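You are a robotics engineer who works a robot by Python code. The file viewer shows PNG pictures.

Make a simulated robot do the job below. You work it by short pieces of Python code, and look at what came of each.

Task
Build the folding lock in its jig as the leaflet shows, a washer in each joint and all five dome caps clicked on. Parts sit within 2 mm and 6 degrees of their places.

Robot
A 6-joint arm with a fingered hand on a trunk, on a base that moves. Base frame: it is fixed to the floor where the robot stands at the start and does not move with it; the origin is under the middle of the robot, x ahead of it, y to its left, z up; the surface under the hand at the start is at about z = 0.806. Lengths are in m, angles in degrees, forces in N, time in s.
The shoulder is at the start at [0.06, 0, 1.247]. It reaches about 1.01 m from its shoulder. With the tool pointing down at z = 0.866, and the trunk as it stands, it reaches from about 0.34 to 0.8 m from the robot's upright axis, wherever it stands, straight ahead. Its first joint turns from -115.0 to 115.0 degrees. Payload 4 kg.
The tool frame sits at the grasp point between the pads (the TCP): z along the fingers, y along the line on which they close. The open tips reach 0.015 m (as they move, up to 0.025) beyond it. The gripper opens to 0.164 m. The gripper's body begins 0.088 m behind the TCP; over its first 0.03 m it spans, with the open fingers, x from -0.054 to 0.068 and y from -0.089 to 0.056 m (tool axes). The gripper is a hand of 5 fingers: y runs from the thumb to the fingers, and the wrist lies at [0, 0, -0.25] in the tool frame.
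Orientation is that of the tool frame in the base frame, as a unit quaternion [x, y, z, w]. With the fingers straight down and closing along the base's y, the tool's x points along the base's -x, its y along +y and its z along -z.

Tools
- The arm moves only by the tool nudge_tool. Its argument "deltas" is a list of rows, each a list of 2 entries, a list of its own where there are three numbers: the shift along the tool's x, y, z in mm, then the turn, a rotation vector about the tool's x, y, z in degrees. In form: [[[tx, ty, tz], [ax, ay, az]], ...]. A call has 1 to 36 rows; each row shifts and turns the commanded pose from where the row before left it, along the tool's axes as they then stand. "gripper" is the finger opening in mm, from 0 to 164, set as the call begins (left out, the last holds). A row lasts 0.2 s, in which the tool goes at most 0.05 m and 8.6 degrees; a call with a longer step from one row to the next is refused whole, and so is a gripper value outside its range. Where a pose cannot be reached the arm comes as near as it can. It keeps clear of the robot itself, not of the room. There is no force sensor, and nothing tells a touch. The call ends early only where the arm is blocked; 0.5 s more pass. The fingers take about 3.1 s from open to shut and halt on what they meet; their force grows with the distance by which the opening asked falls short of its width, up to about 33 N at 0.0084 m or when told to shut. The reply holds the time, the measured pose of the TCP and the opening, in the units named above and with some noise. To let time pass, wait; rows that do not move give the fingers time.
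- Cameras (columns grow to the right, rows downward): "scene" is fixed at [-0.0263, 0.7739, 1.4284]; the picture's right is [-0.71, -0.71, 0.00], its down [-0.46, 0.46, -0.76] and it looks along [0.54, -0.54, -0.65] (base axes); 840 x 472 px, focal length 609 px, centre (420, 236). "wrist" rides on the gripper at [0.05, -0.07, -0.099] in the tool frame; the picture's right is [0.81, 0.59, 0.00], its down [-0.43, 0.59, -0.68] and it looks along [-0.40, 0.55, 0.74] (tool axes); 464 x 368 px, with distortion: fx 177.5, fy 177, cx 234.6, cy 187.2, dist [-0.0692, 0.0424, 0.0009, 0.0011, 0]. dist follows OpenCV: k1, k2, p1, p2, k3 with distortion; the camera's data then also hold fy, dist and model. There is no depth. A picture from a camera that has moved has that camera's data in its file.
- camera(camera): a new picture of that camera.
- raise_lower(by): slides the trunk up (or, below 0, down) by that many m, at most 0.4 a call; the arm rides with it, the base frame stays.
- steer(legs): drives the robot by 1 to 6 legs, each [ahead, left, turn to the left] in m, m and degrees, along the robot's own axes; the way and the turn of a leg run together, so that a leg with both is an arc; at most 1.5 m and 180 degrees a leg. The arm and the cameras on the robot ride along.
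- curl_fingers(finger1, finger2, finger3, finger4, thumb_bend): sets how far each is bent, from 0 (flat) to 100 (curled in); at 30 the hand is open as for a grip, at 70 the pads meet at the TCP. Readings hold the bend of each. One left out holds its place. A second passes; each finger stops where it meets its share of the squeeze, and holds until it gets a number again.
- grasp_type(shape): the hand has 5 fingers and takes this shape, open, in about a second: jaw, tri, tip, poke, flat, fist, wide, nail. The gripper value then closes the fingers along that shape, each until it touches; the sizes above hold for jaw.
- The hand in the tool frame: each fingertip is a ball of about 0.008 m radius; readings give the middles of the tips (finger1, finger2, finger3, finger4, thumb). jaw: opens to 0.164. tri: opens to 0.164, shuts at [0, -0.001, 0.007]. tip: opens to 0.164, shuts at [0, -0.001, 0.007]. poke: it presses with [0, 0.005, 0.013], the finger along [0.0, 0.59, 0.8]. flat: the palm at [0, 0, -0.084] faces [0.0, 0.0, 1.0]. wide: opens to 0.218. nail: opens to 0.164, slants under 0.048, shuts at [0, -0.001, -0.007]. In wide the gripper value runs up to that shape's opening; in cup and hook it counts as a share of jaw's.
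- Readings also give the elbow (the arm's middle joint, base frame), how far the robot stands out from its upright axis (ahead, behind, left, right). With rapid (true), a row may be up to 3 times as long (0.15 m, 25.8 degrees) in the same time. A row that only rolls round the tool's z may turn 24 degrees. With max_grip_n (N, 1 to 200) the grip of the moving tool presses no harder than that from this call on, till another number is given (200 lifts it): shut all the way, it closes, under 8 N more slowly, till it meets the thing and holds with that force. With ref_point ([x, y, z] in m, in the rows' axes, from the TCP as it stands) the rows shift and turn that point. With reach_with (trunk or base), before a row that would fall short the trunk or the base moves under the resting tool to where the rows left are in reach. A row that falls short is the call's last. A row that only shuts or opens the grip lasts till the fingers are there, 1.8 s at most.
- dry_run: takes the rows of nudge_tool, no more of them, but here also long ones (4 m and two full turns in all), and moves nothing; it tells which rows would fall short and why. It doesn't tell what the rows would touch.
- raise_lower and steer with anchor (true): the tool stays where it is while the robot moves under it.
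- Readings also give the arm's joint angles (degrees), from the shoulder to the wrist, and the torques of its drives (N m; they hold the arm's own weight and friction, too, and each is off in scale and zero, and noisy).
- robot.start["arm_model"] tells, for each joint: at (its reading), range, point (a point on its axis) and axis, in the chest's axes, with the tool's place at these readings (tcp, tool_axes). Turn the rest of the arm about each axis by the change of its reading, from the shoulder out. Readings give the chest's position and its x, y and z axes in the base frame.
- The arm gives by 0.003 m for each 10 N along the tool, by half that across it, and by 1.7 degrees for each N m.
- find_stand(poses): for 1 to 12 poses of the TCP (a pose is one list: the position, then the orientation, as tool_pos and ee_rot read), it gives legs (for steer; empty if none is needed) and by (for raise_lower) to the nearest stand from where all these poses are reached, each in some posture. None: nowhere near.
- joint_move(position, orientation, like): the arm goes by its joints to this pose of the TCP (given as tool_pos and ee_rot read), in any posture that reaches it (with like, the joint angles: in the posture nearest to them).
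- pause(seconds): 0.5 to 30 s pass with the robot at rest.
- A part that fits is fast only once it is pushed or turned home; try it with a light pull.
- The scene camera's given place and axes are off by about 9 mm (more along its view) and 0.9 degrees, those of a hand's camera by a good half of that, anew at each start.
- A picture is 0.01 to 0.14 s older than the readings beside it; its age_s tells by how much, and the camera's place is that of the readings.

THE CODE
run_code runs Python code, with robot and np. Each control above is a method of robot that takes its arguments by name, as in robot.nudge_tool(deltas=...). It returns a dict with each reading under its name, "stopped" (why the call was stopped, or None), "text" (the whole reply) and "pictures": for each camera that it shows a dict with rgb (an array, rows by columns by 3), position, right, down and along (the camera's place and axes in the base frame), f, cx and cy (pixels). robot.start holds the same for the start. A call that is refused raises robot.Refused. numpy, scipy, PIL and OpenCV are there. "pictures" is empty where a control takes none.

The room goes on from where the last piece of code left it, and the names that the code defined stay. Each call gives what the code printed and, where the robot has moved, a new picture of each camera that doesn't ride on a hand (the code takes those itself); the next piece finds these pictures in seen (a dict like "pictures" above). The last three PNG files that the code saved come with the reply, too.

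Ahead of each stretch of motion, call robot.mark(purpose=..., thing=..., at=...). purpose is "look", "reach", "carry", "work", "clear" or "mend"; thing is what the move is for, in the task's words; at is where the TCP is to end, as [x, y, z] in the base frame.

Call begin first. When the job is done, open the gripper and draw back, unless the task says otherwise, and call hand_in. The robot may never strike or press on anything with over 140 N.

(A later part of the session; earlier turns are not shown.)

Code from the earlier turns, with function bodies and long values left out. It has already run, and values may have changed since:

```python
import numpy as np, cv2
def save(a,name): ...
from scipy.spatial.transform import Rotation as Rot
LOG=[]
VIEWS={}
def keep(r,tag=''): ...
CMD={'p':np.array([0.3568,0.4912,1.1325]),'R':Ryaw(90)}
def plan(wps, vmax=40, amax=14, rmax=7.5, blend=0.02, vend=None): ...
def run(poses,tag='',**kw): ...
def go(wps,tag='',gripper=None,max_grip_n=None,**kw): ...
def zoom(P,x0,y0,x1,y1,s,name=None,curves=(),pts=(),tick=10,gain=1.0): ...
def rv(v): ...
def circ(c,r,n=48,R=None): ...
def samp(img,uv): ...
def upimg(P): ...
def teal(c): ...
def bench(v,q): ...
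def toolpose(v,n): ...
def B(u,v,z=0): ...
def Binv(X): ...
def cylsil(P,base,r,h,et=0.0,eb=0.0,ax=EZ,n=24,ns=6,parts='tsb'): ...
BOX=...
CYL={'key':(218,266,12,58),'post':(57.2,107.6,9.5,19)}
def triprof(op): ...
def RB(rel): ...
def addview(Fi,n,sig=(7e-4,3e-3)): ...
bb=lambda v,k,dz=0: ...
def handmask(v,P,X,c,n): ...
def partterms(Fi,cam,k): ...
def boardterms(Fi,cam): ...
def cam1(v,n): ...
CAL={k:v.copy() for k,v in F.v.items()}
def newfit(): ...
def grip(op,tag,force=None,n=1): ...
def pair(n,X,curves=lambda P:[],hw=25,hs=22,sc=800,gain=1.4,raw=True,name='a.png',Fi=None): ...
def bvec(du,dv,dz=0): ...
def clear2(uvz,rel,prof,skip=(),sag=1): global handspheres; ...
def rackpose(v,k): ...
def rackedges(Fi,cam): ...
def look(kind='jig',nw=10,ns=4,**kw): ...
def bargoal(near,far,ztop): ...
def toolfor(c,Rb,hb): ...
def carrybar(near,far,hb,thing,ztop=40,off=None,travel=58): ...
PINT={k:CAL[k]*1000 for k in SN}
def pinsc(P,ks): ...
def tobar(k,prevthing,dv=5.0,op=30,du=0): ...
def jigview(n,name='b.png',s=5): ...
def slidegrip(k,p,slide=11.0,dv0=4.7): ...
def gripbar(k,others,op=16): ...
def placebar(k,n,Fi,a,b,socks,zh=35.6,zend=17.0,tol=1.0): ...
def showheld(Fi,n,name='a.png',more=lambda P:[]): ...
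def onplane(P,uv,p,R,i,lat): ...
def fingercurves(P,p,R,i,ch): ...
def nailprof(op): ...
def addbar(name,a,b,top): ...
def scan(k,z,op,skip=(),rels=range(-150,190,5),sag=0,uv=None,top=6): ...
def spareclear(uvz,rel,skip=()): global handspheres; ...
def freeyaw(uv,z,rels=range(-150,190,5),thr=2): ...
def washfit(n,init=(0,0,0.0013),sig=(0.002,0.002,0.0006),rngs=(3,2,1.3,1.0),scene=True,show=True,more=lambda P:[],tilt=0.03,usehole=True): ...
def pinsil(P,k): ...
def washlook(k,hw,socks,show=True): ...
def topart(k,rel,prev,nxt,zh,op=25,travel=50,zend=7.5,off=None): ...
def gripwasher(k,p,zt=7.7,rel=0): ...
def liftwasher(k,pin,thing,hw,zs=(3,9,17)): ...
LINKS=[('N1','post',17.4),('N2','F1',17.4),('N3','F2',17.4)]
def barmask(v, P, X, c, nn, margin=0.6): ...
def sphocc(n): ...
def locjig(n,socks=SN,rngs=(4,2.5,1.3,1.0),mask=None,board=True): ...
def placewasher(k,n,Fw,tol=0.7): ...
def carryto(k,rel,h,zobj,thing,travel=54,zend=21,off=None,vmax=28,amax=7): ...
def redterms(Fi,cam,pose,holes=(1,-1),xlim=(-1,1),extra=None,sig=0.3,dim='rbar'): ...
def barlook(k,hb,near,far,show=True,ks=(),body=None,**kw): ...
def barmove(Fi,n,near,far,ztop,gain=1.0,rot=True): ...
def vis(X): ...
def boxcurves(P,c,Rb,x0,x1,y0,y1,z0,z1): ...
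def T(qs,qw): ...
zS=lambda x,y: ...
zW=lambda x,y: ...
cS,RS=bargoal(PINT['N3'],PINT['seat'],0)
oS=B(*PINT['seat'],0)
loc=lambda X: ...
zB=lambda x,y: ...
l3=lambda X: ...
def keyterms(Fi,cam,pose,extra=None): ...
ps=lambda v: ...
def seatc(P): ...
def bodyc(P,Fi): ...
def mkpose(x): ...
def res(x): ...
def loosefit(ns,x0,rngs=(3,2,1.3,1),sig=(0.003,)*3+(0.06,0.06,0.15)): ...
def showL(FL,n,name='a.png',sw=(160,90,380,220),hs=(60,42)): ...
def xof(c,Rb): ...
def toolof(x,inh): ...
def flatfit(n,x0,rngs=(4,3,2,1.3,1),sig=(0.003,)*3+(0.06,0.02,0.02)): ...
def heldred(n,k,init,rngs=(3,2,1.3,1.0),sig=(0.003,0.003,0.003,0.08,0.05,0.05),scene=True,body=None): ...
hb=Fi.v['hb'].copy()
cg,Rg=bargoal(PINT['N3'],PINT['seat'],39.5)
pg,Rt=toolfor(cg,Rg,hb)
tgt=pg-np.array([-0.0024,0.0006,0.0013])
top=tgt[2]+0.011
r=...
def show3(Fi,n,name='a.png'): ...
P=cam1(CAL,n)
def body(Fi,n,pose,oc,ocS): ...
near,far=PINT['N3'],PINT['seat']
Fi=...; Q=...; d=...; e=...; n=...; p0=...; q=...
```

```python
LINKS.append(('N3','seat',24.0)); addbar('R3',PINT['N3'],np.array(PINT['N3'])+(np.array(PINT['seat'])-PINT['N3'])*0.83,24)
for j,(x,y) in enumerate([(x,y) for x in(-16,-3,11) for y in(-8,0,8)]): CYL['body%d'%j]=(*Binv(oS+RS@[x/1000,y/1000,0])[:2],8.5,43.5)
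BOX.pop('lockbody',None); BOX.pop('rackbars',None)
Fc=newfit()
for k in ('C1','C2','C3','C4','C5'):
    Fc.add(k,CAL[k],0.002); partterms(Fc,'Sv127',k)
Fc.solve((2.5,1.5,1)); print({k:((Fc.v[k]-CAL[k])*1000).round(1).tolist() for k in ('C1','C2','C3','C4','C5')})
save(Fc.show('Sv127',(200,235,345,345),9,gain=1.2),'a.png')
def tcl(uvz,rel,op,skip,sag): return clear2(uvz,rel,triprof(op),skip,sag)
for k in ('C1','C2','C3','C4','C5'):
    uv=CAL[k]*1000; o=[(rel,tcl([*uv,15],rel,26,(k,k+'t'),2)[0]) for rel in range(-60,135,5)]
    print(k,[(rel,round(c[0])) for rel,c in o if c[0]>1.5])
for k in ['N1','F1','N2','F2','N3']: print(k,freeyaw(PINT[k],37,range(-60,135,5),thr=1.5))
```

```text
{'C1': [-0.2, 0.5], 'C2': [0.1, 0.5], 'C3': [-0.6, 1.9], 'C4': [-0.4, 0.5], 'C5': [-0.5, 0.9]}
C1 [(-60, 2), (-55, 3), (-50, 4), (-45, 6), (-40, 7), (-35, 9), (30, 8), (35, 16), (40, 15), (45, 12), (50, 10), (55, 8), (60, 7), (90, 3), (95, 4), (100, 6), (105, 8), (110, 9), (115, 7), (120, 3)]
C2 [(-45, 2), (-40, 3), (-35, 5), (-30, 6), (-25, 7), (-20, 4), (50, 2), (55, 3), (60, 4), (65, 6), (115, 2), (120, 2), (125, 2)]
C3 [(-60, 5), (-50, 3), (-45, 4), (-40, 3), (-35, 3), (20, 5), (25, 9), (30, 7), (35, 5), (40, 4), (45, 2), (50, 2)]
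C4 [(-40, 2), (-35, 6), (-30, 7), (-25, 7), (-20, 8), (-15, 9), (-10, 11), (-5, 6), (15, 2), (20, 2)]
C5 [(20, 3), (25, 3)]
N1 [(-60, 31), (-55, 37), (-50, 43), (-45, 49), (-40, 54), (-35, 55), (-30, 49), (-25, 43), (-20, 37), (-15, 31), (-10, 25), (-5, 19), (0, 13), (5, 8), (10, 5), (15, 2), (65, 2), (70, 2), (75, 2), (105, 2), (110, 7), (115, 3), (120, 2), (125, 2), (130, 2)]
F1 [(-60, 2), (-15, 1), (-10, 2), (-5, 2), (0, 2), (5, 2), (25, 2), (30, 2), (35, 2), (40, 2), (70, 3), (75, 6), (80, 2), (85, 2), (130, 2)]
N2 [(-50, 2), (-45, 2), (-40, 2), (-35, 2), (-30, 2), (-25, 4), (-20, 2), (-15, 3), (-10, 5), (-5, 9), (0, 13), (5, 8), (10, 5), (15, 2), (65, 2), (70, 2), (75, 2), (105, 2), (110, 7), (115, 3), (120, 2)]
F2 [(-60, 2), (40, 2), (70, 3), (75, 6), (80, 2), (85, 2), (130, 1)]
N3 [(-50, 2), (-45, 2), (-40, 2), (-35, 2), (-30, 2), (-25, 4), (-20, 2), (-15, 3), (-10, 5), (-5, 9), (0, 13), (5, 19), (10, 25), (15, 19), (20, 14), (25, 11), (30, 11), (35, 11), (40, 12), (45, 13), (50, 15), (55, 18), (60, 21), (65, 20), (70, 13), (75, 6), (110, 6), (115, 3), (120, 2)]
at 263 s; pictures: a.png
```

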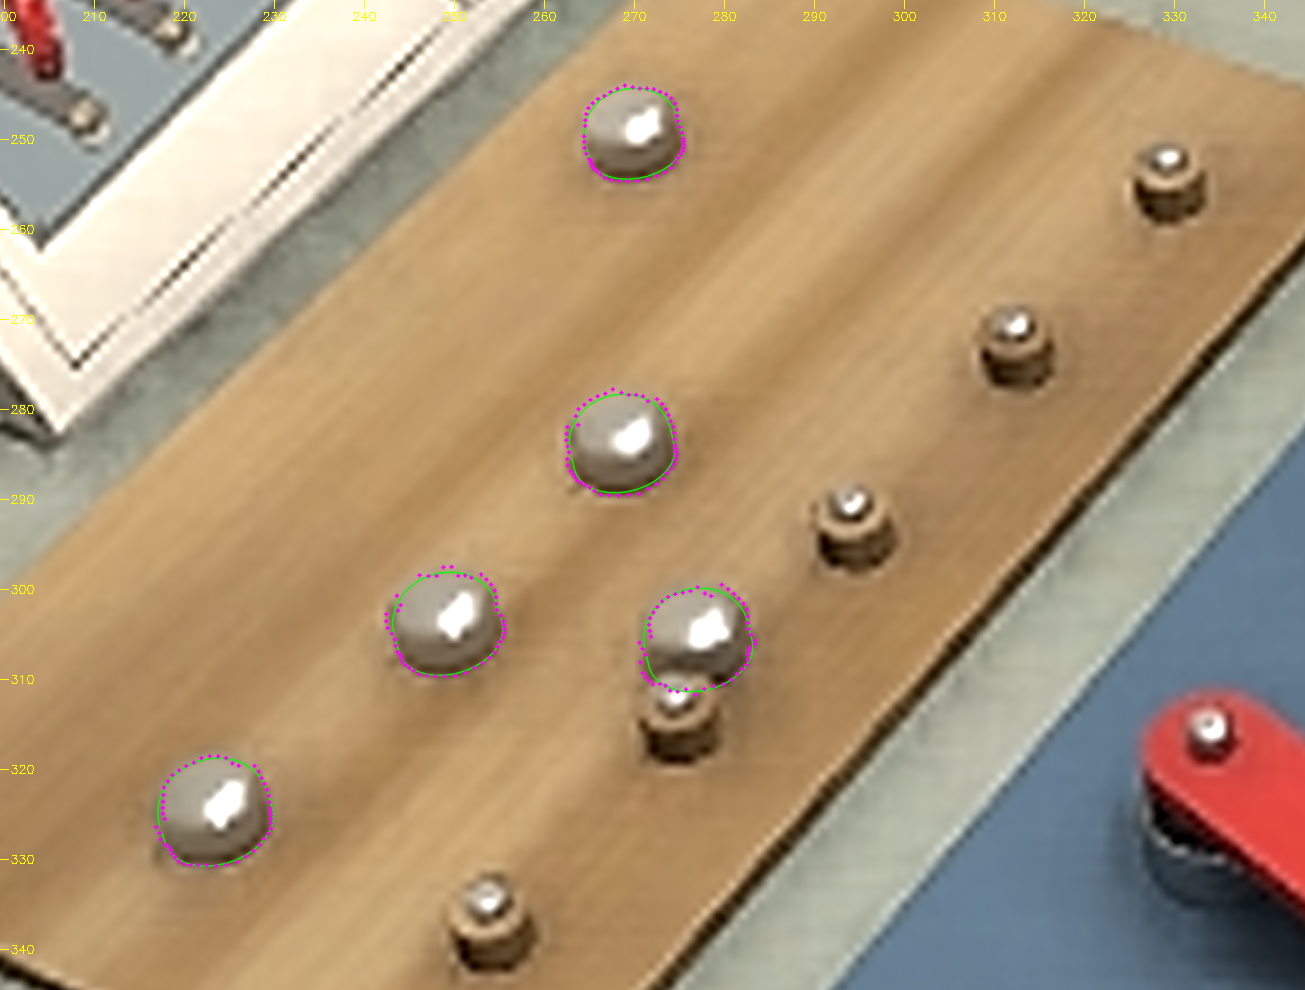

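```python
CAL['C3']=CAL['C3']+[-0.0003,0.0014]
for kk in ('C3','C3t'): CYL[kk]=(*(CAL['C3']*1000),*CYL[kk][2:])
print([(d['tag'],Binv(np.array(d['tool_pos']))[2].round(1),d['opening']) for d in LOG if 'grip' in d['tag'] and 'P' in d['tag']])
robot.mark(purpose='clear',thing='lock-body bar',at=list(CMD['p']+[0,0,0.03]))
grip(44,'release')
u,v=CAL['C3']*1000; robot.mark(purpose='reach',thing='first dome cap',at=list(B(u,v,13)))
p0=CMD['p'].copy(); top=B(0,0,70)[2]; tgt=B(u,v,30)-np.array([-0.0016,0.0005,0.0004])
ps=plan([([p0[0],p0[1],top],None),([tgt[0],tgt[1],top-0.012],RB(27)),(tgt,None)],vmax=30,amax=9,blend=0.012)
k=next(i for i,(q,_) in enumerate(ps) if q[2]>top-0.004)+1
r=run(ps[:k],'rise'); r=run(ps[k:],'over C3',gripper=26); print(r['fingertips'],r['bend'])
n,Fi,p,R=look('board',10,6); save(Fi.show(n,(0,0,464,368),2.5),'b.png')
P=cam1(CAL,'S'+n); save(zoom(P,280,215,500,410,6,gain=1.2),'a.png')
```

```text
[('grip P1', np.float64(20.0), 0.0005), ('grip P2', np.float64(19.2), 0.0012), ('grip P3', np.float64(20.0), 0.0009), ('grip P4', np.float64(20.4), 0.0), ('grip P5', np.float64(19.7), 0.0011)]
release rows 1 t 264.3 stopped None cmd [0.4679 0.3412 0.8452] err mm [-2.2 -1.1  0.5] deg [-0.31  0.14 -0.34] open 0.0436 trunk 0.215
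rise rows 3 t 265.6 stopped None cmd [0.4796 0.3593 0.8745] err mm [-2.5 -1.   0.9] deg [-0.15  0.07 -0.12] open 0.0439 trunk 0.215
over C3 rows 8 t 267.6 stopped None cmd [0.563  0.4887 0.8356] err mm [-0.6 -1.1  0.9] deg [-0.34 -0.23 -0.1 ] open 0.0265 trunk 0.215
[[0.1131, -0.037, -0.0108], [0.0124, 0.0168, 0.0049], [-0.0116, 0.0172, 0.007], [-0.1125, -0.0357, -0.0113], [0.0002, -0.0203, 0.006]] [0.0, 64.0, 64.0, 0.0, 64.0]
v136 tool [190.53   7.3   30.93] -cmd [-1.09 -0.5   1.33] rot [-0.29 -0.21 -0.06] vs reading [ 0.2 -0.   0.3 -0.5  0.1  0.7] sd [0.63 0.37 0.44 1.56 1.72 1.59]
at 268 s; pictures: scene, b.png, a.png
```

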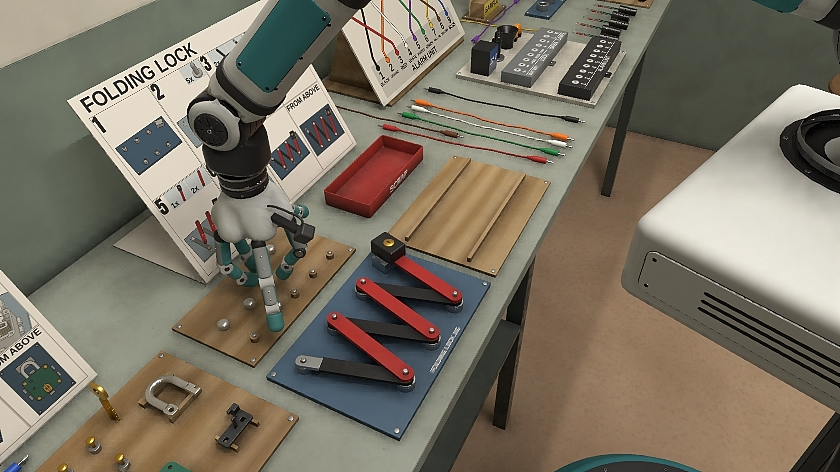

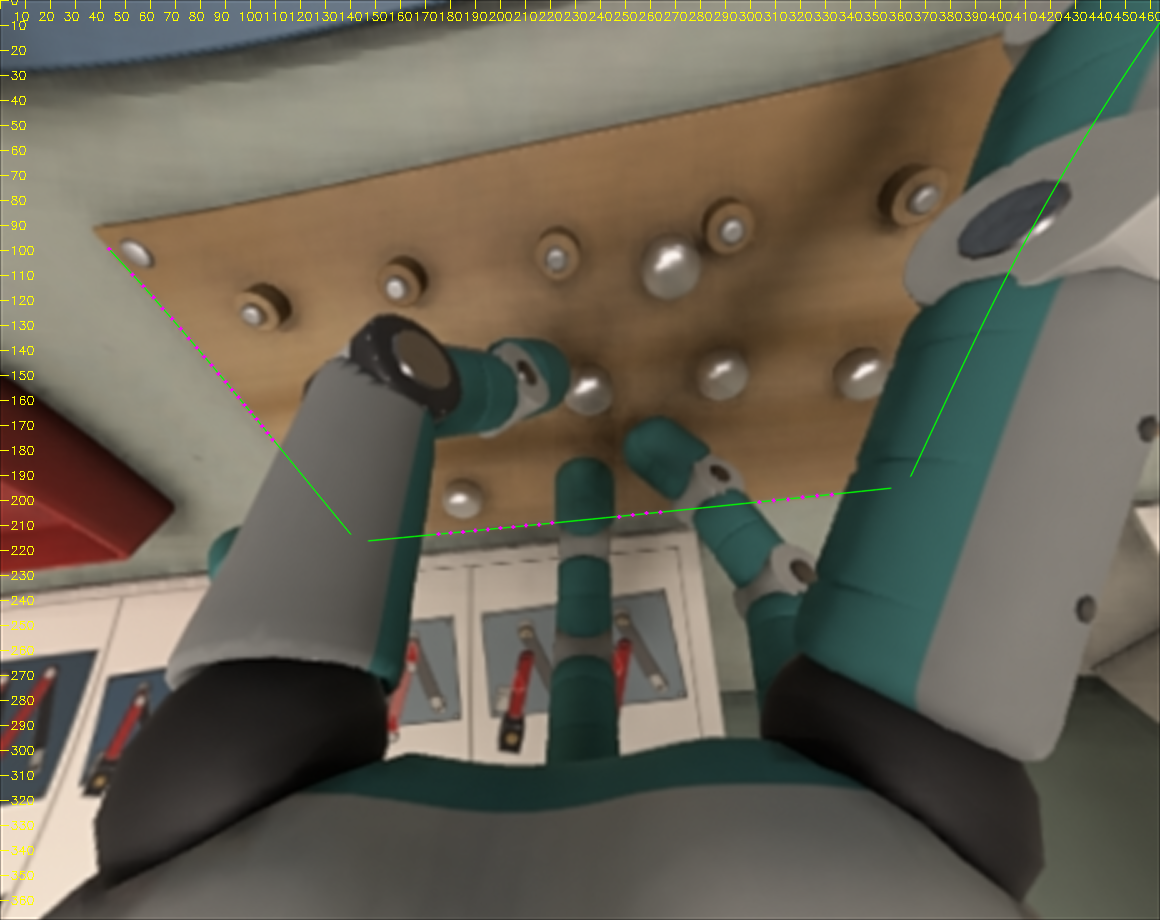

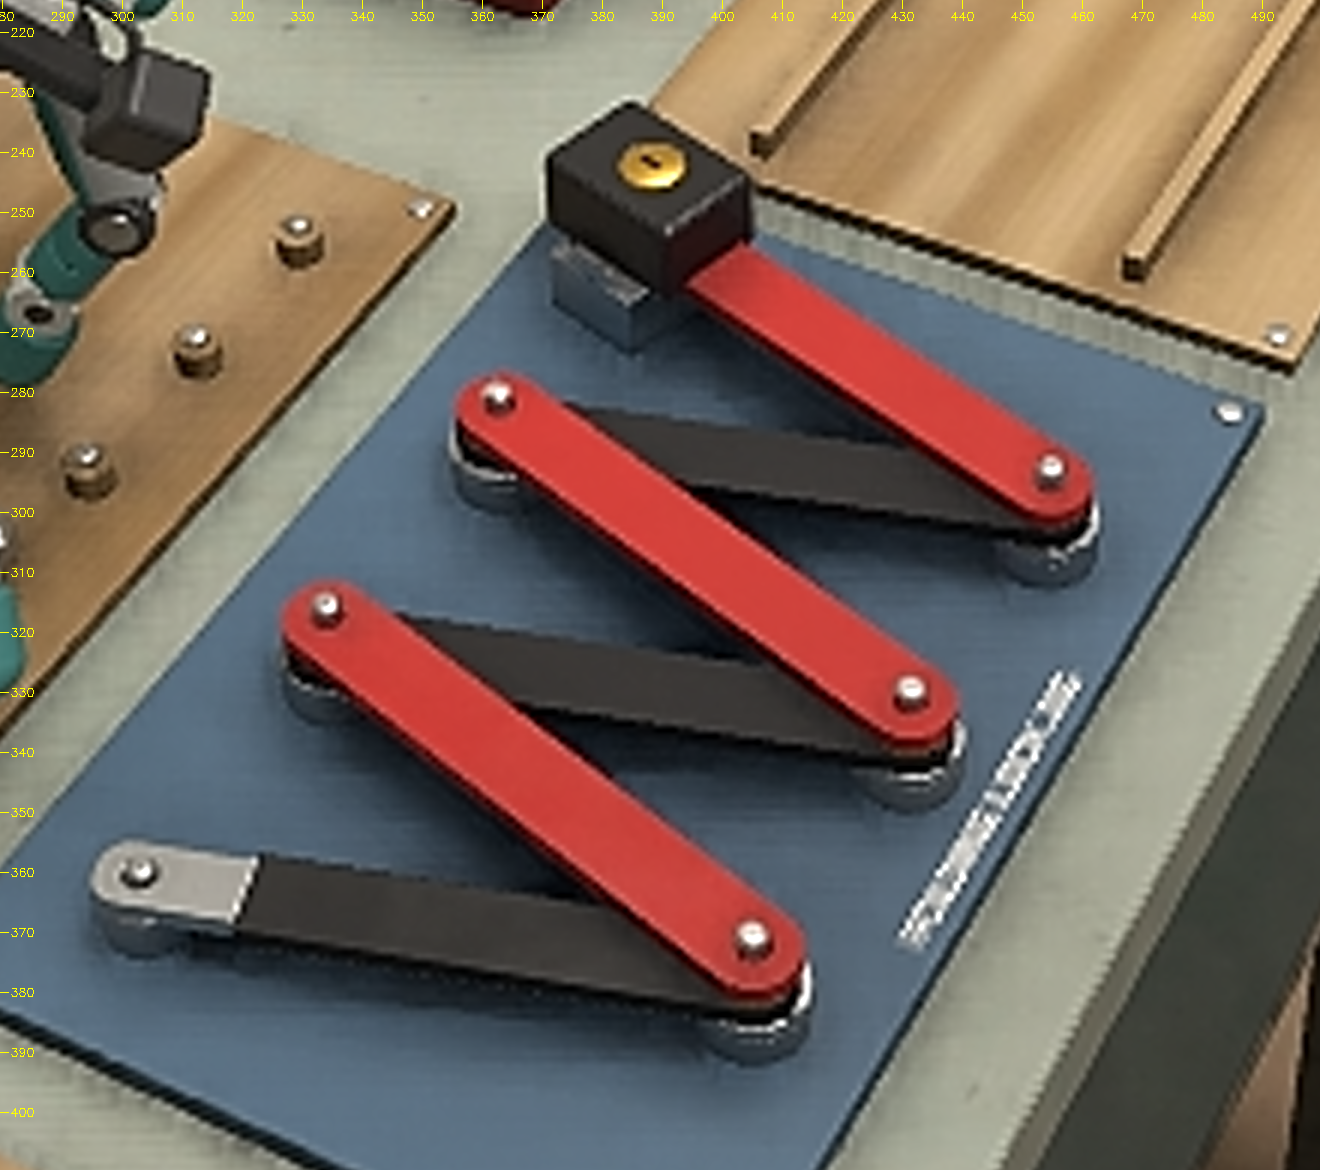

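```python
def scenebar(m,a,b,k3=False,z=23.6):
    cg,Rg=bargoal(PINT[a],PINT[b],z); x0=xof(cg,Rg)
    Fi=newfit(); Fi.add('lp',np.r_[x0[:3]/1000,x0[3:]],(0.002,0.002,0.0003,0.03,0.002,0.002))
    pose=lambda v:mkpose(np.r_[v['lp'][:3]*1000,v['lp'][3:]])
    redterms(Fi,m,pose,holes=(),xlim=(-1,0.038) if k3 else (-1,1),sig=0.4)
    if k3: keyterms(Fi,m,pose)
    Fi.solve((2,1.3,1)); c,Rb=pose(Fi.v); print(a,b,'ends off',[(Binv(c+s*Rb[:,0]*0.065)[:2]-PINT[k]).round(2) for s,k in((-1,a),(1,b))],'z',Binv(c)[2].round(2))
scenebar('S'+n,'N1','F1'); scenebar('S'+n,'N2','F2'); scenebar('S'+n,'N3','seat',True)
def pegterms(Fi,cam,i,oc=None):
    mk=lambda v,P,X,c,nn:handmask(v,P,X,c,nn)&(True if oc is None else oc(v,P,X,c,nn))
    base=lambda v:bench(v,[*v['peg%d'%i],v['pegd'][0]])[0]
    Fi.term(cam,lambda v,P:cylsil(P,base(v),v['pegd'][1],v['pegd'][2],v['pegd'][3],parts='tsb',n=12,ns=1),ch=[-0.6,0,1],mask=mk,name='peg%d'%i,thr=3,sig=0.5)
Fc=newfit(); Fc.add('pegd',[0.0075,0.003,0.0045,0.001],[0.0005,0.0005,0.0015,0.0005]); Fc.add('cap',CAL['cap'],[0.0005,0.001,0.002])
for i in range(5): Fc.add('peg%d'%i,[0.1446,0.0986-0.045*i],0.0007)
for k in ('C1','C2','C3','C4','C5'): Fc.add(k,CAL[k],0.002)
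for m in (n,'v91','v94','v86'):
    Fc.add(m,CAL[m],[8e-4]*3+[2e-3]*3,mean=np.zeros(6)); boardterms(Fc,m); oc=sphocc(m)
    for i in range(5): pegterms(Fc,m,i,oc)
    for k in ('C1','C2','C3','C4','C5'):
        Fc.term(m,(lambda k:lambda v,P:cylsil(P,bb(v,k),*v['cap'],ns=2))(k),ch=[-0.6,0,1],mask=(lambda oc:lambda *a:handmask(*a)&oc(*a))(oc),name=k,thr=2,sig=0.6)
for k in ('C1','C2','C3','C4','C5'): partterms(Fc,'Sv127',k)
Fc.solve((3,2,1.3,1)); print('cap',Fc.v['cap']*1000,'pegd',Fc.v['pegd']*1000,[(Fc.v['peg%d'%i]*1000).round(1).tolist() for i in range(5)],{k:(Fc.v[k]*1000).round(1).tolist() for k in ('C1','C2','C3','C4','C5')},Fc.v[n]*1000)
save(Fc.show(n,(150,70,360,215),7,gain=1.4),'a.png')
```

```text
N1 F1 ends off [array([-0.24,  0.18]), array([0.17, 1.45])] z 23.54
N2 F2 ends off [array([0.02, 0.45]), array([0.08, 0.51])] z 23.56
N3 seat ends off [array([ 0.78, -0.56]), array([ 0.71, -1.08])] z 23.65
cap [7.72316406 9.07147472 4.10391715] pegd [7.64131111 2.36498158 0.97147845 0.66360821] [[145.1, 97.7], [145.1, 52.4], [144.9, 7.3], [145.1, -37.9], [145.0, -82.8]] {'C1': [197.9, 99.2], 'C2': [191.0, 52.5], 'C3': [190.5, 8.2], 'C4': [234.4, -51.9], 'C5': [154.0, 37.4]} [-0.4855149  -0.22025265  0.41456604  0.27393143 -2.13158341  0.76974429]
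at 268 s; pictures: a.png
```

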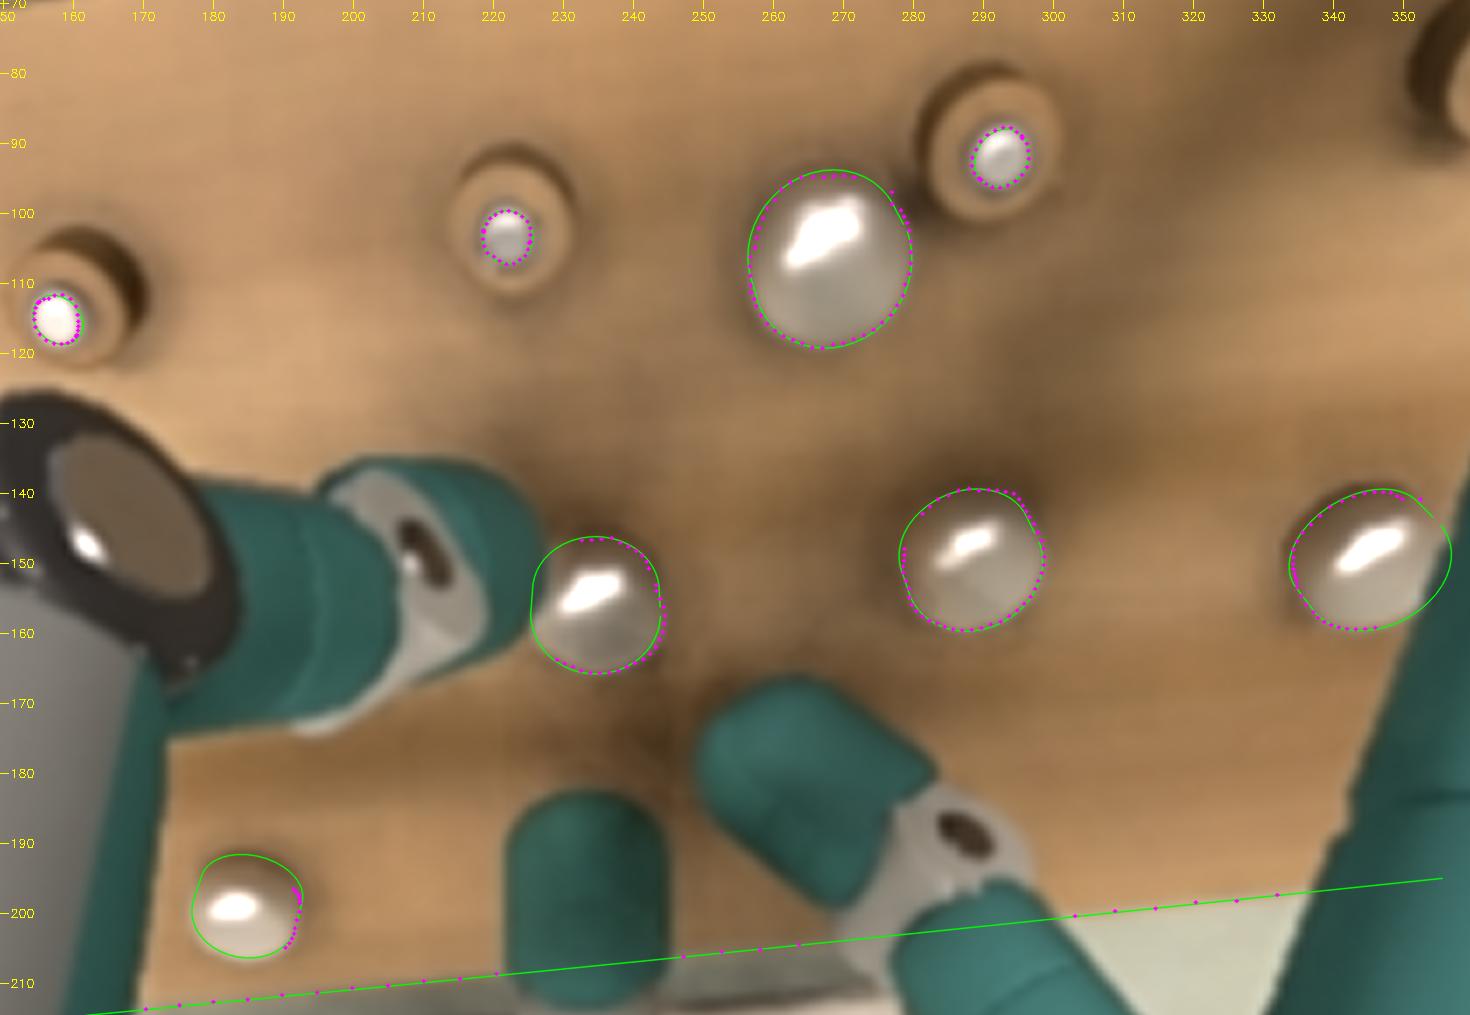

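```python
for k in ['cap','pegd']+['peg%d'%i for i in range(5)]+['C1','C2','C3','C4','C5']: CAL[k]=Fc.v[k]
CAL[n]=Fc.v[n]
def capterm(Fi,m,k,oc): Fi.term(m,lambda v,P:cylsil(P,bb(v,k),*v['cap'],ns=2),ch=[-0.6,0,1],mask=lambda *a:handmask(*a)&oc(*a),name=k,thr=2,sig=0.6)
def locboard(n,rngs=(4,2.5,1.3,1.0),free=()):
    Fi=newfit(); addview(Fi,n,(8e-4,2e-3)); boardterms(Fi,n); oc=sphocc(n)
    for i in range(5): pegterms(Fi,n,i,oc)
    for k in free: Fi.add(k,CAL[k],0.001); capterm(Fi,n,k,lambda *a:True)
    Fi.solve(rngs); CAL[n]=Fi.v[n]; p,R=toolpose(CAL,n); r=VIEWS[n]['r']
    for k in free: print(k,(Fi.v[k]*1000).round(2),'was',(CAL[k]*1000).round(2))
    print(n,'tool',Binv(p).round(2),'-cmd',((p-r['cp'])*1000).round(2),'rot',np.degrees(Rot.from_matrix(R@r['cR'].T).as_rotvec()).round(2),'vs reading',(Fi.v[n]*1000).round(1),'sd',(Fi.sd[n]*1000).round(2))
    return Fi,p,R
Fi,p,R=locboard(n,free=('C3',))
d=np.r_[Fi.v['C3']*1000,13.3]-Binv(p); p0=CMD['p'].copy()
r=run([(p0+bvec(d[0]*min(1,f*2.5),d[1]*min(1,f*2.5),d[2]*f),CMD['R']) for f in (0.28,0.65,0.89,1)],'down C3'); print(r['fingertips'],r['bend'],r['joint torques'],LOG[-2]['joint torques'])
n,Fi,p,R=look('board',10,6,free=('C3',)); pair(n,bb(CAL,'C3',0.004),Fi=Fi,hw=30,hs=22,sc=700,gain=1.6,raw=False)
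```

```text
C3 [190.78   8.48] was [190.46   8.18]
v136 tool [189.85   7.4   31.17] -cmd [-1.77 -0.61  1.57] rot [-0.23 -0.35 -0.05] vs reading [-0.5 -0.1  0.5  0.6 -2.3  1. ] sd [0.06 0.08 0.08 0.82 1.03 0.73]
down C3 rows 4 t 268.8 stopped None cmd [0.5636 0.49   0.8177] err mm [-1.9 -0.6  3.5] deg [-0.24 -0.27  0.11] open 0.0265 trunk 0.215
[[0.1131, -0.037, -0.0108], [0.0117, 0.0164, 0.0057], [-0.0121, 0.0164, 0.0065], [-0.1125, -0.0357, -0.0113], [0.0004, -0.02, 0.0054]] [0.0, 64.0, 64.0, 0.0, 63.0] [1.57, -23.76, -0.23, -8.02, -0.21, -0.18, -0.1] [1.46, -26.53, -0.34, -9.61, 0.0, -0.11, -0.18]
C3 [190.61   8.61] was [190.46   8.18]
v137 tool [191.02   8.84  15.39] -cmd [-1.65 -0.19  3.66] rot [-0.1  -0.52  0.08] vs reading [ 0.7 -0.3  0.5  0.7 -3.4  0.6] sd [0.07 0.06 0.1  0.83 1.09 0.9 ]
at 269 s; pictures: scene, a.png
```

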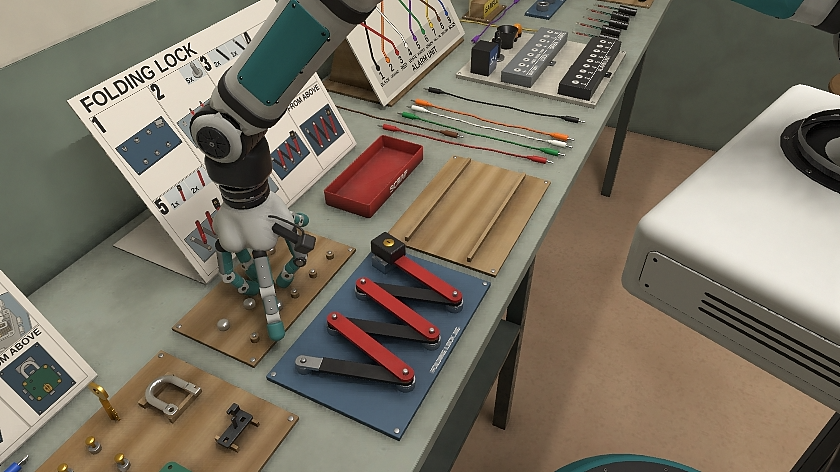

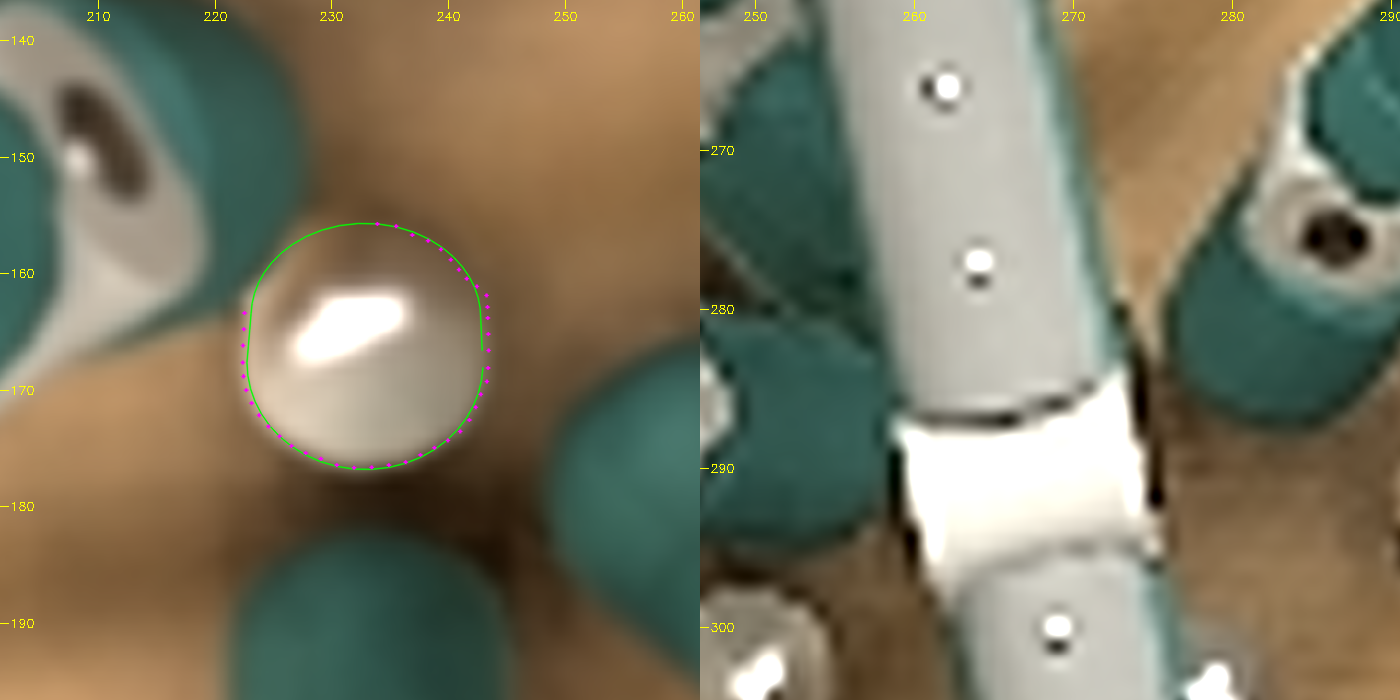

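```python
capb=bb(Fi.v,'C3')
r=grip(0,'grip C3',force=8); print(r['fingertips'],r['bend'],r['opening'])
def capfit(n,init,sig=(0.0015,0.0015,0.0005),rngs=(3,2,1.3,1.0),scene=True,show=True,more=lambda P:[],ch=(-0.6,0,1),chS=None,name='a.png'):
    Fi=newfit(); Fi.add('hc',np.r_[init[:3],0,0],[*sig,0.02,0.02])
    def pose(v):
        p,R=toolpose(v,n); return p+R@v['hc'][:3],-(R@rv(np.r_[v['hc'][3:],0]))[:,2]
    def sil(v,P):
        c,ax=pose(v); return cylsil(P,c,0.008,0.0093,0.0048,0.0003,ax=ax,ns=2)
    def mk(v,P,X,c,nn):
        up=upimg(P); f=lambda o:samp(up,(c+nn*o+0.5)*3-0.5)
        return ~teal(f(1.8))&~teal(f(-1.8))&~teal(f(0))
    oc=sphocc(n)
    Fi.term(n,sil,ch=ch,mask=mk,name='sil',thr=2,sig=0.5)
    if scene: Fi.term('S'+n,sil,ch=chS,mask=lambda v,P,X,c,nn:mk(v,P,X,c,nn)&oc(v,dict(P,tag='S'),X,c,nn),name='silS',thr=4,sig=0.6)
    Fi.solve(rngs); Fi.pose=pose; c,ax=pose(Fi.v)
    print('cap in hand',(Fi.v['hc'][:3]*1000).round(2),'sd',(Fi.sd['hc'][:3]*1000).round(2),'base at',Binv(c).round(2),[(t['name'],int(t['ok'].sum())) for t in Fi.terms])
    if show: pair(n,c+ax*0.004,Fi=Fi,hw=24,hs=18,sc=600,gain=1.6,curves=more,name=name)
    return Fi
n,Fi,p,R=look('board',10,4); hc=R.T@(capb-p); print(hc*1000); Fc=capfit(n,hc,name='b.png')
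robot.mark(purpose='carry',thing='first dome cap',at=list(B(*PINT['N3'],40)))
p0=CMD['p'].copy(); r=run([(p0+[0,0,z/1000],CMD['R']) for z in (3,8,13,16)],'lift C3'); print(r['fingertips'],r['bend'],r['opening'])
n,Fi,p,R=look('board',10,4); Fc=capfit(n,Fc.v['hc'])
```

```text
grip C3 rows 1 t 269.5 stopped None cmd [0.5636 0.49   0.8177] err mm [-1.6 -0.7  3.6] deg [-0.13 -0.32  0.11] open 0.0145 trunk 0.215
[[0.1131, -0.037, -0.0108], [0.0094, 0.0127, 0.0056], [-0.0092, 0.0122, 0.007], [-0.1125, -0.0357, -0.0113], [0.0001, -0.016, 0.0053]] [0.0, 66.0, 67.0, 0.0, 66.0] 0.0145
v138 tool [191.3    8.62  15.56] -cmd [-1.31 -0.31  3.83] rot [-0.11 -0.53  0.03] vs reading [ 0.8 -0.4  0.6 -0.2 -2.7 -0.1] sd [0.07 0.07 0.1  0.82 1.08 0.89]
[ 0.43478802 -0.7169874  16.85132487]
cap in hand [ 0.4   1.09 16.89] sd [0.22 0.33 0.45] base at [192.23   9.39  -1.33] [('sil', 26), ('silS', 0)]
lift C3 rows 4 t 270.8 stopped None cmd [0.5636 0.49   0.8337] err mm [-2.  -0.6  1.5] deg [-0.19 -0.17  0.11] open 0.0024 trunk 0.215
[[0.111, -0.0362, -0.0099], [0.0076, 0.0089, 0.0071], [-0.006, 0.0078, 0.007], [-0.109, -0.0346, -0.0071], [0.0001, -0.0096, 0.0066]] [2.0, 68.0, 69.0, 8.0, 70.0] 0.0024
v139 tool [190.39   8.68  28.83] -cmd [-2.2  -0.55  1.09] rot [-0.18 -0.34  0.01] vs reading [-0.1 -0.4 -0.7  0.5 -1.8 -0.3] sd [0.06 0.08 0.08 0.8  1.04 0.7 ]
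cap in hand [ 1.49  2.2  16.89] sd [0.44 0.51 0.49] base at [191.75  10.92  11.93] [('sil', 6), ('silS', 0)]
at 271 s; pictures: scene, b.png, a.png
```

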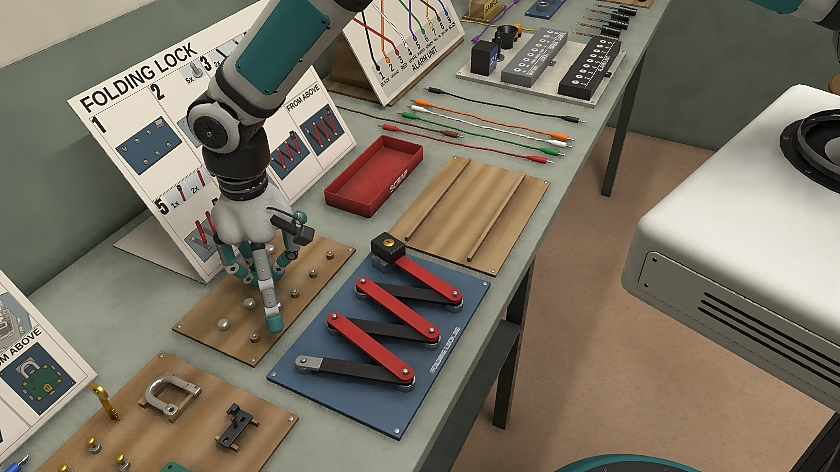

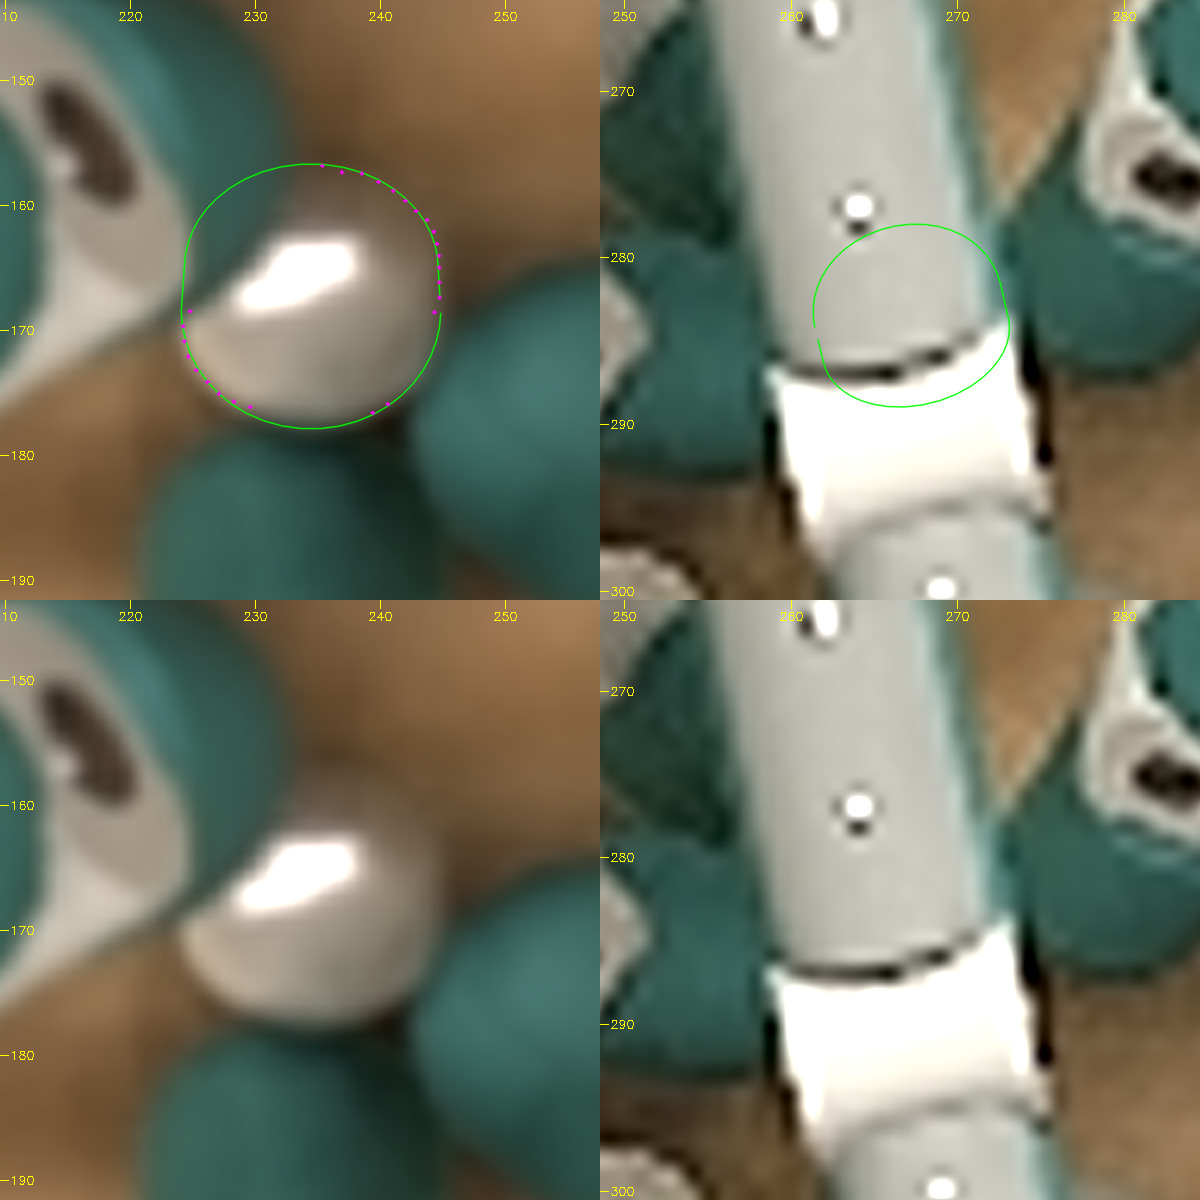

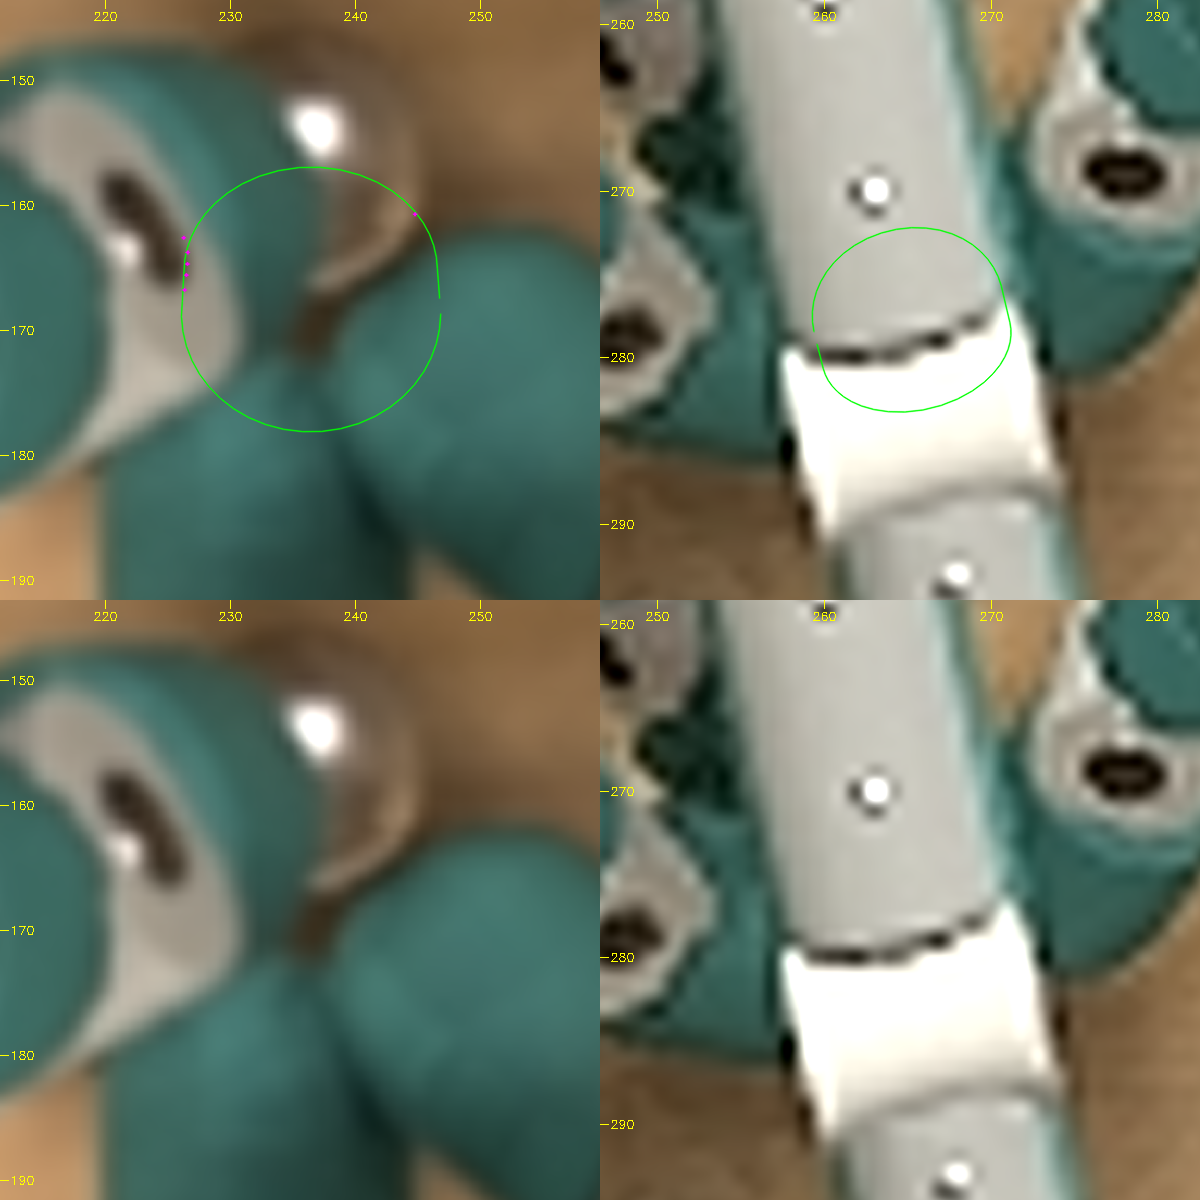

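```python
print([(z,clear2([190.4,8.7,z],27,[(90,7,10.5),(92,-8,10.5),(85,-42,12),(45,-88,13)],(),0)) for z in (36,42,48)])
robot.mark(purpose='mend',thing='first dome cap: take it with the nails instead',at=list(B(192,9.4,0.5)))
r=go([(CMD['p']+[0,0,0.012],None)],'rise',vmax=12,amax=8)
keep(robot.grasp_type(shape='nail'),'nail')
print(LOG[-1]['fingertips'],LOG[-1]['opening'])
LOG[-1]['cp']=CMD['p'].copy(); LOG[-1]['cR']=CMD['R'].copy()
CAL['C3']=np.array([0.192,0.0093])
n,Fi,p,R=look('board',10,4,free=('C3',)); CAL['C3']=Fi.v['C3']; save(Fi.show(n,(150,70,360,215),6,gain=1.4),'a.png')
for kk in ('C1','C2','C3','C4','C5'):
    for t in ('','t'): CYL[kk+t]=(*(CAL[kk]*1000),*CYL[kk+t][2:])
for k in ('C1','C2','C3','C4','C5'):
    uv=CAL[k]*1000; o=[(rel,clear2([*uv,0.5],rel,nailprof(24),(k,k+'t'),1)[0]) for rel in range(-60,135,4)]
    print(k,[(rel,round(c[0])) for rel,c in o if c[0]>1.0])
for k in ['N1','F1','N2','F2','N3']: print(k,freeyaw(PINT[k],24,range(-60,135,5),thr=0.5))
```

```text
[(36, [(5.2, 'leaflet', 2), (25.4, 'pegtip3', 4)]), (42, [(8.1, 'leaflet', 2), (28.6, 'pegtip3', 4)]), (48, [(10.9, 'leaflet', 2), (32.4, 'pegtip3', 4)])]
rise rows 2 t 271.7 stopped None cmd [0.5636 0.49   0.8457] err mm [-0.9 -0.9  1.8] deg [-0.19 -0.17  0.11] open 0.0 trunk 0.215
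[[0.1124, -0.0352, -0.0113], [0.0507, 0.0704, 0.0102], [-0.049, 0.0667, 0.0102], [-0.1109, -0.0362, -0.0084], [-0.0003, -0.086, 0.0086]] 0.1565
C3 [190.89  10.14] was [192.    9.3]
v140 tool [190.35   8.56  40.62] -cmd [-2.2  -0.67  0.89] rot [-0.16 -0.35  0.02] vs reading [-0.3 -0.  -0.1 -0.1 -2.3 -0.4] sd [0.08 0.09 0.1  1.1  1.05 0.98]
C1 [(-44, 2), (-40, 4), (-36, 6), (-32, 7), (20, 3), (24, 7), (28, 12), (32, 13), (36, 13), (40, 12), (44, 12), (48, 10), (52, 7), (56, 4), (100, 2), (104, 4), (108, 6), (112, 8), (116, 10), (120, 6)]
C2 [(-28, 2), (-24, 4), (-20, 2)]
C3 [(-60, 3), (-56, 1), (20, 2), (24, 4), (28, 2)]
C4 [(-12, 1), (-8, 3)]
C5 [(24, 4)]
N1 [(-60, 28), (-55, 35), (-50, 41), (-45, 46), (-40, 50), (-35, 52), (-30, 46), (-25, 40), (-20, 34), (-15, 28), (-10, 22), (-5, 16), (0, 11), (5, 6), (10, 1), (110, 2)]
F1 [(70, 1), (75, 0)]
N2 [(-10, 1), (-5, 6), (0, 11), (5, 5), (10, 1), (110, 2)]
F2 [(70, 1)]
N3 [(-10, 1), (-5, 6), (0, 11), (5, 17), (10, 19), (15, 12), (20, 4), (40, 1), (45, 3), (50, 4), (55, 7), (60, 11), (65, 15), (70, 6), (75, 0), (110, 1)]
at 273 s; pictures: scene, a.png
```

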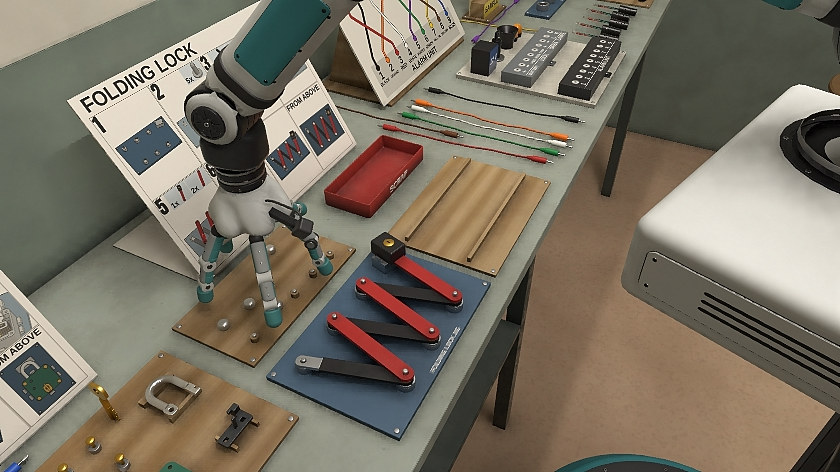

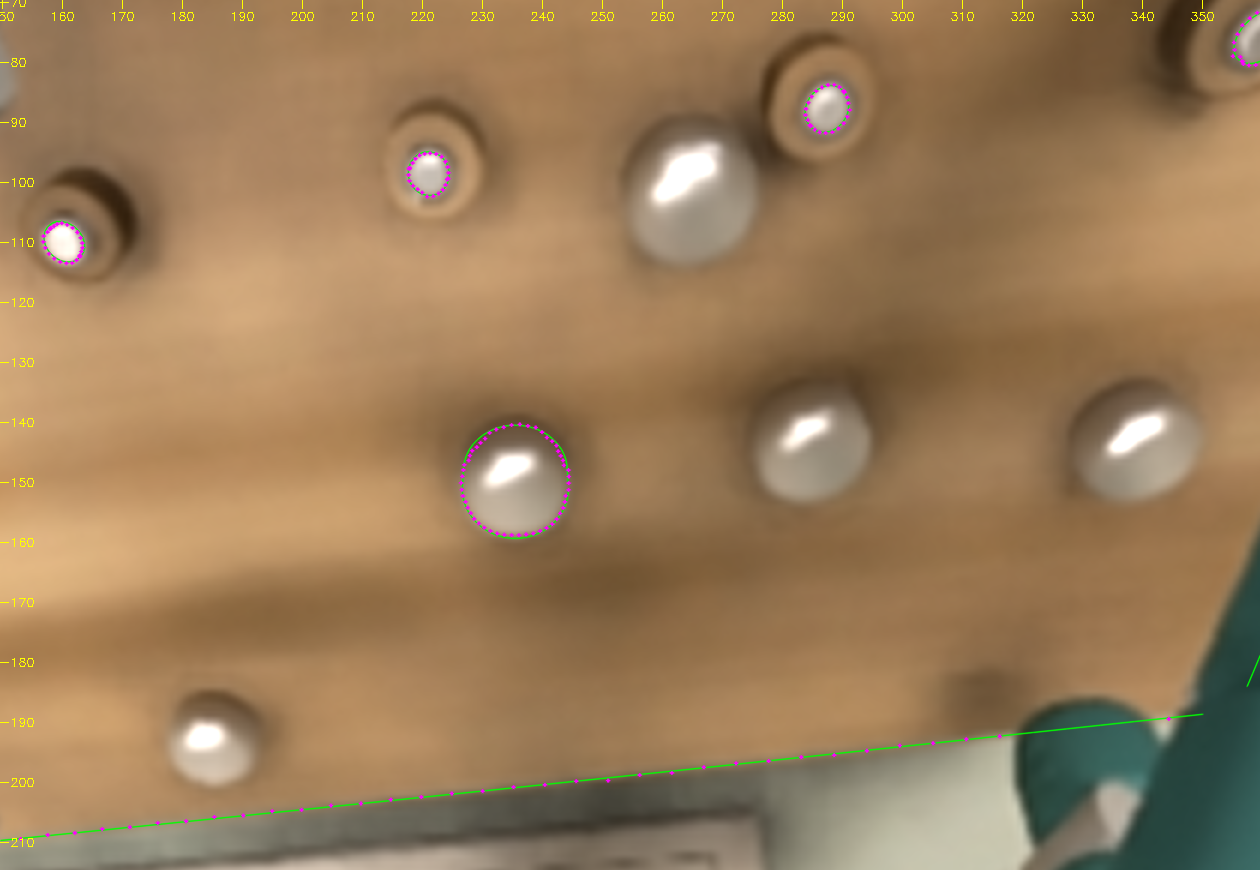

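```python
d=np.r_[CAL['C3']*1000,0]-Binv(p); p0=CMD['p'].copy(); z0=Binv(p)[2]
zs=list(np.linspace(z0,31.5,12)[1:])+[29,24,17,11,8]; fs=list(np.linspace(0,1,12)[1:])+[1]*5
r=run([(p0+bvec(d[0]*f,d[1]*f,z-z0),RB(27-3*f)) for z,f in zip(zs,fs)],'over C3',gripper=26,max_grip_n=200); print(r['fingertips'],r['bend'])
n,Fi,p,R=look('board',10,4,free=('C3',)); pair(n,bb(CAL,'C3',0.004),Fi=Fi,hw=40,hs=30,sc=700,gain=1.4,raw=False)
```

```text
over C3 rows 16 t 276.2 stopped None cmd [0.5636 0.4916 0.8131] err mm [-3.2 -1.7  2.3] deg [0.05 0.1  0.13] open 0.0268 trunk 0.215
[[0.1129, -0.0369, -0.0111], [0.0123, 0.0174, -0.0084], [-0.0126, 0.017, -0.0078], [-0.1122, -0.0364, -0.0101], [-0.0003, -0.0213, -0.0074]] [0.0, 70.0, 70.0, 0.0, 58.0]
C3 [190.89  10.14] was [190.89  10.14]
v141 tool [190.55   9.79   9.17] -cmd [-2.42 -1.11  2.06] rot [ 0.07 -0.13  0.15] vs reading [ 0.6 -0.8  0.3  0.5 -2.7  0.2] sd [0.08 0.07 0.12 1.01 1.17 1.01]
at 276 s; pictures: scene, a.png
```

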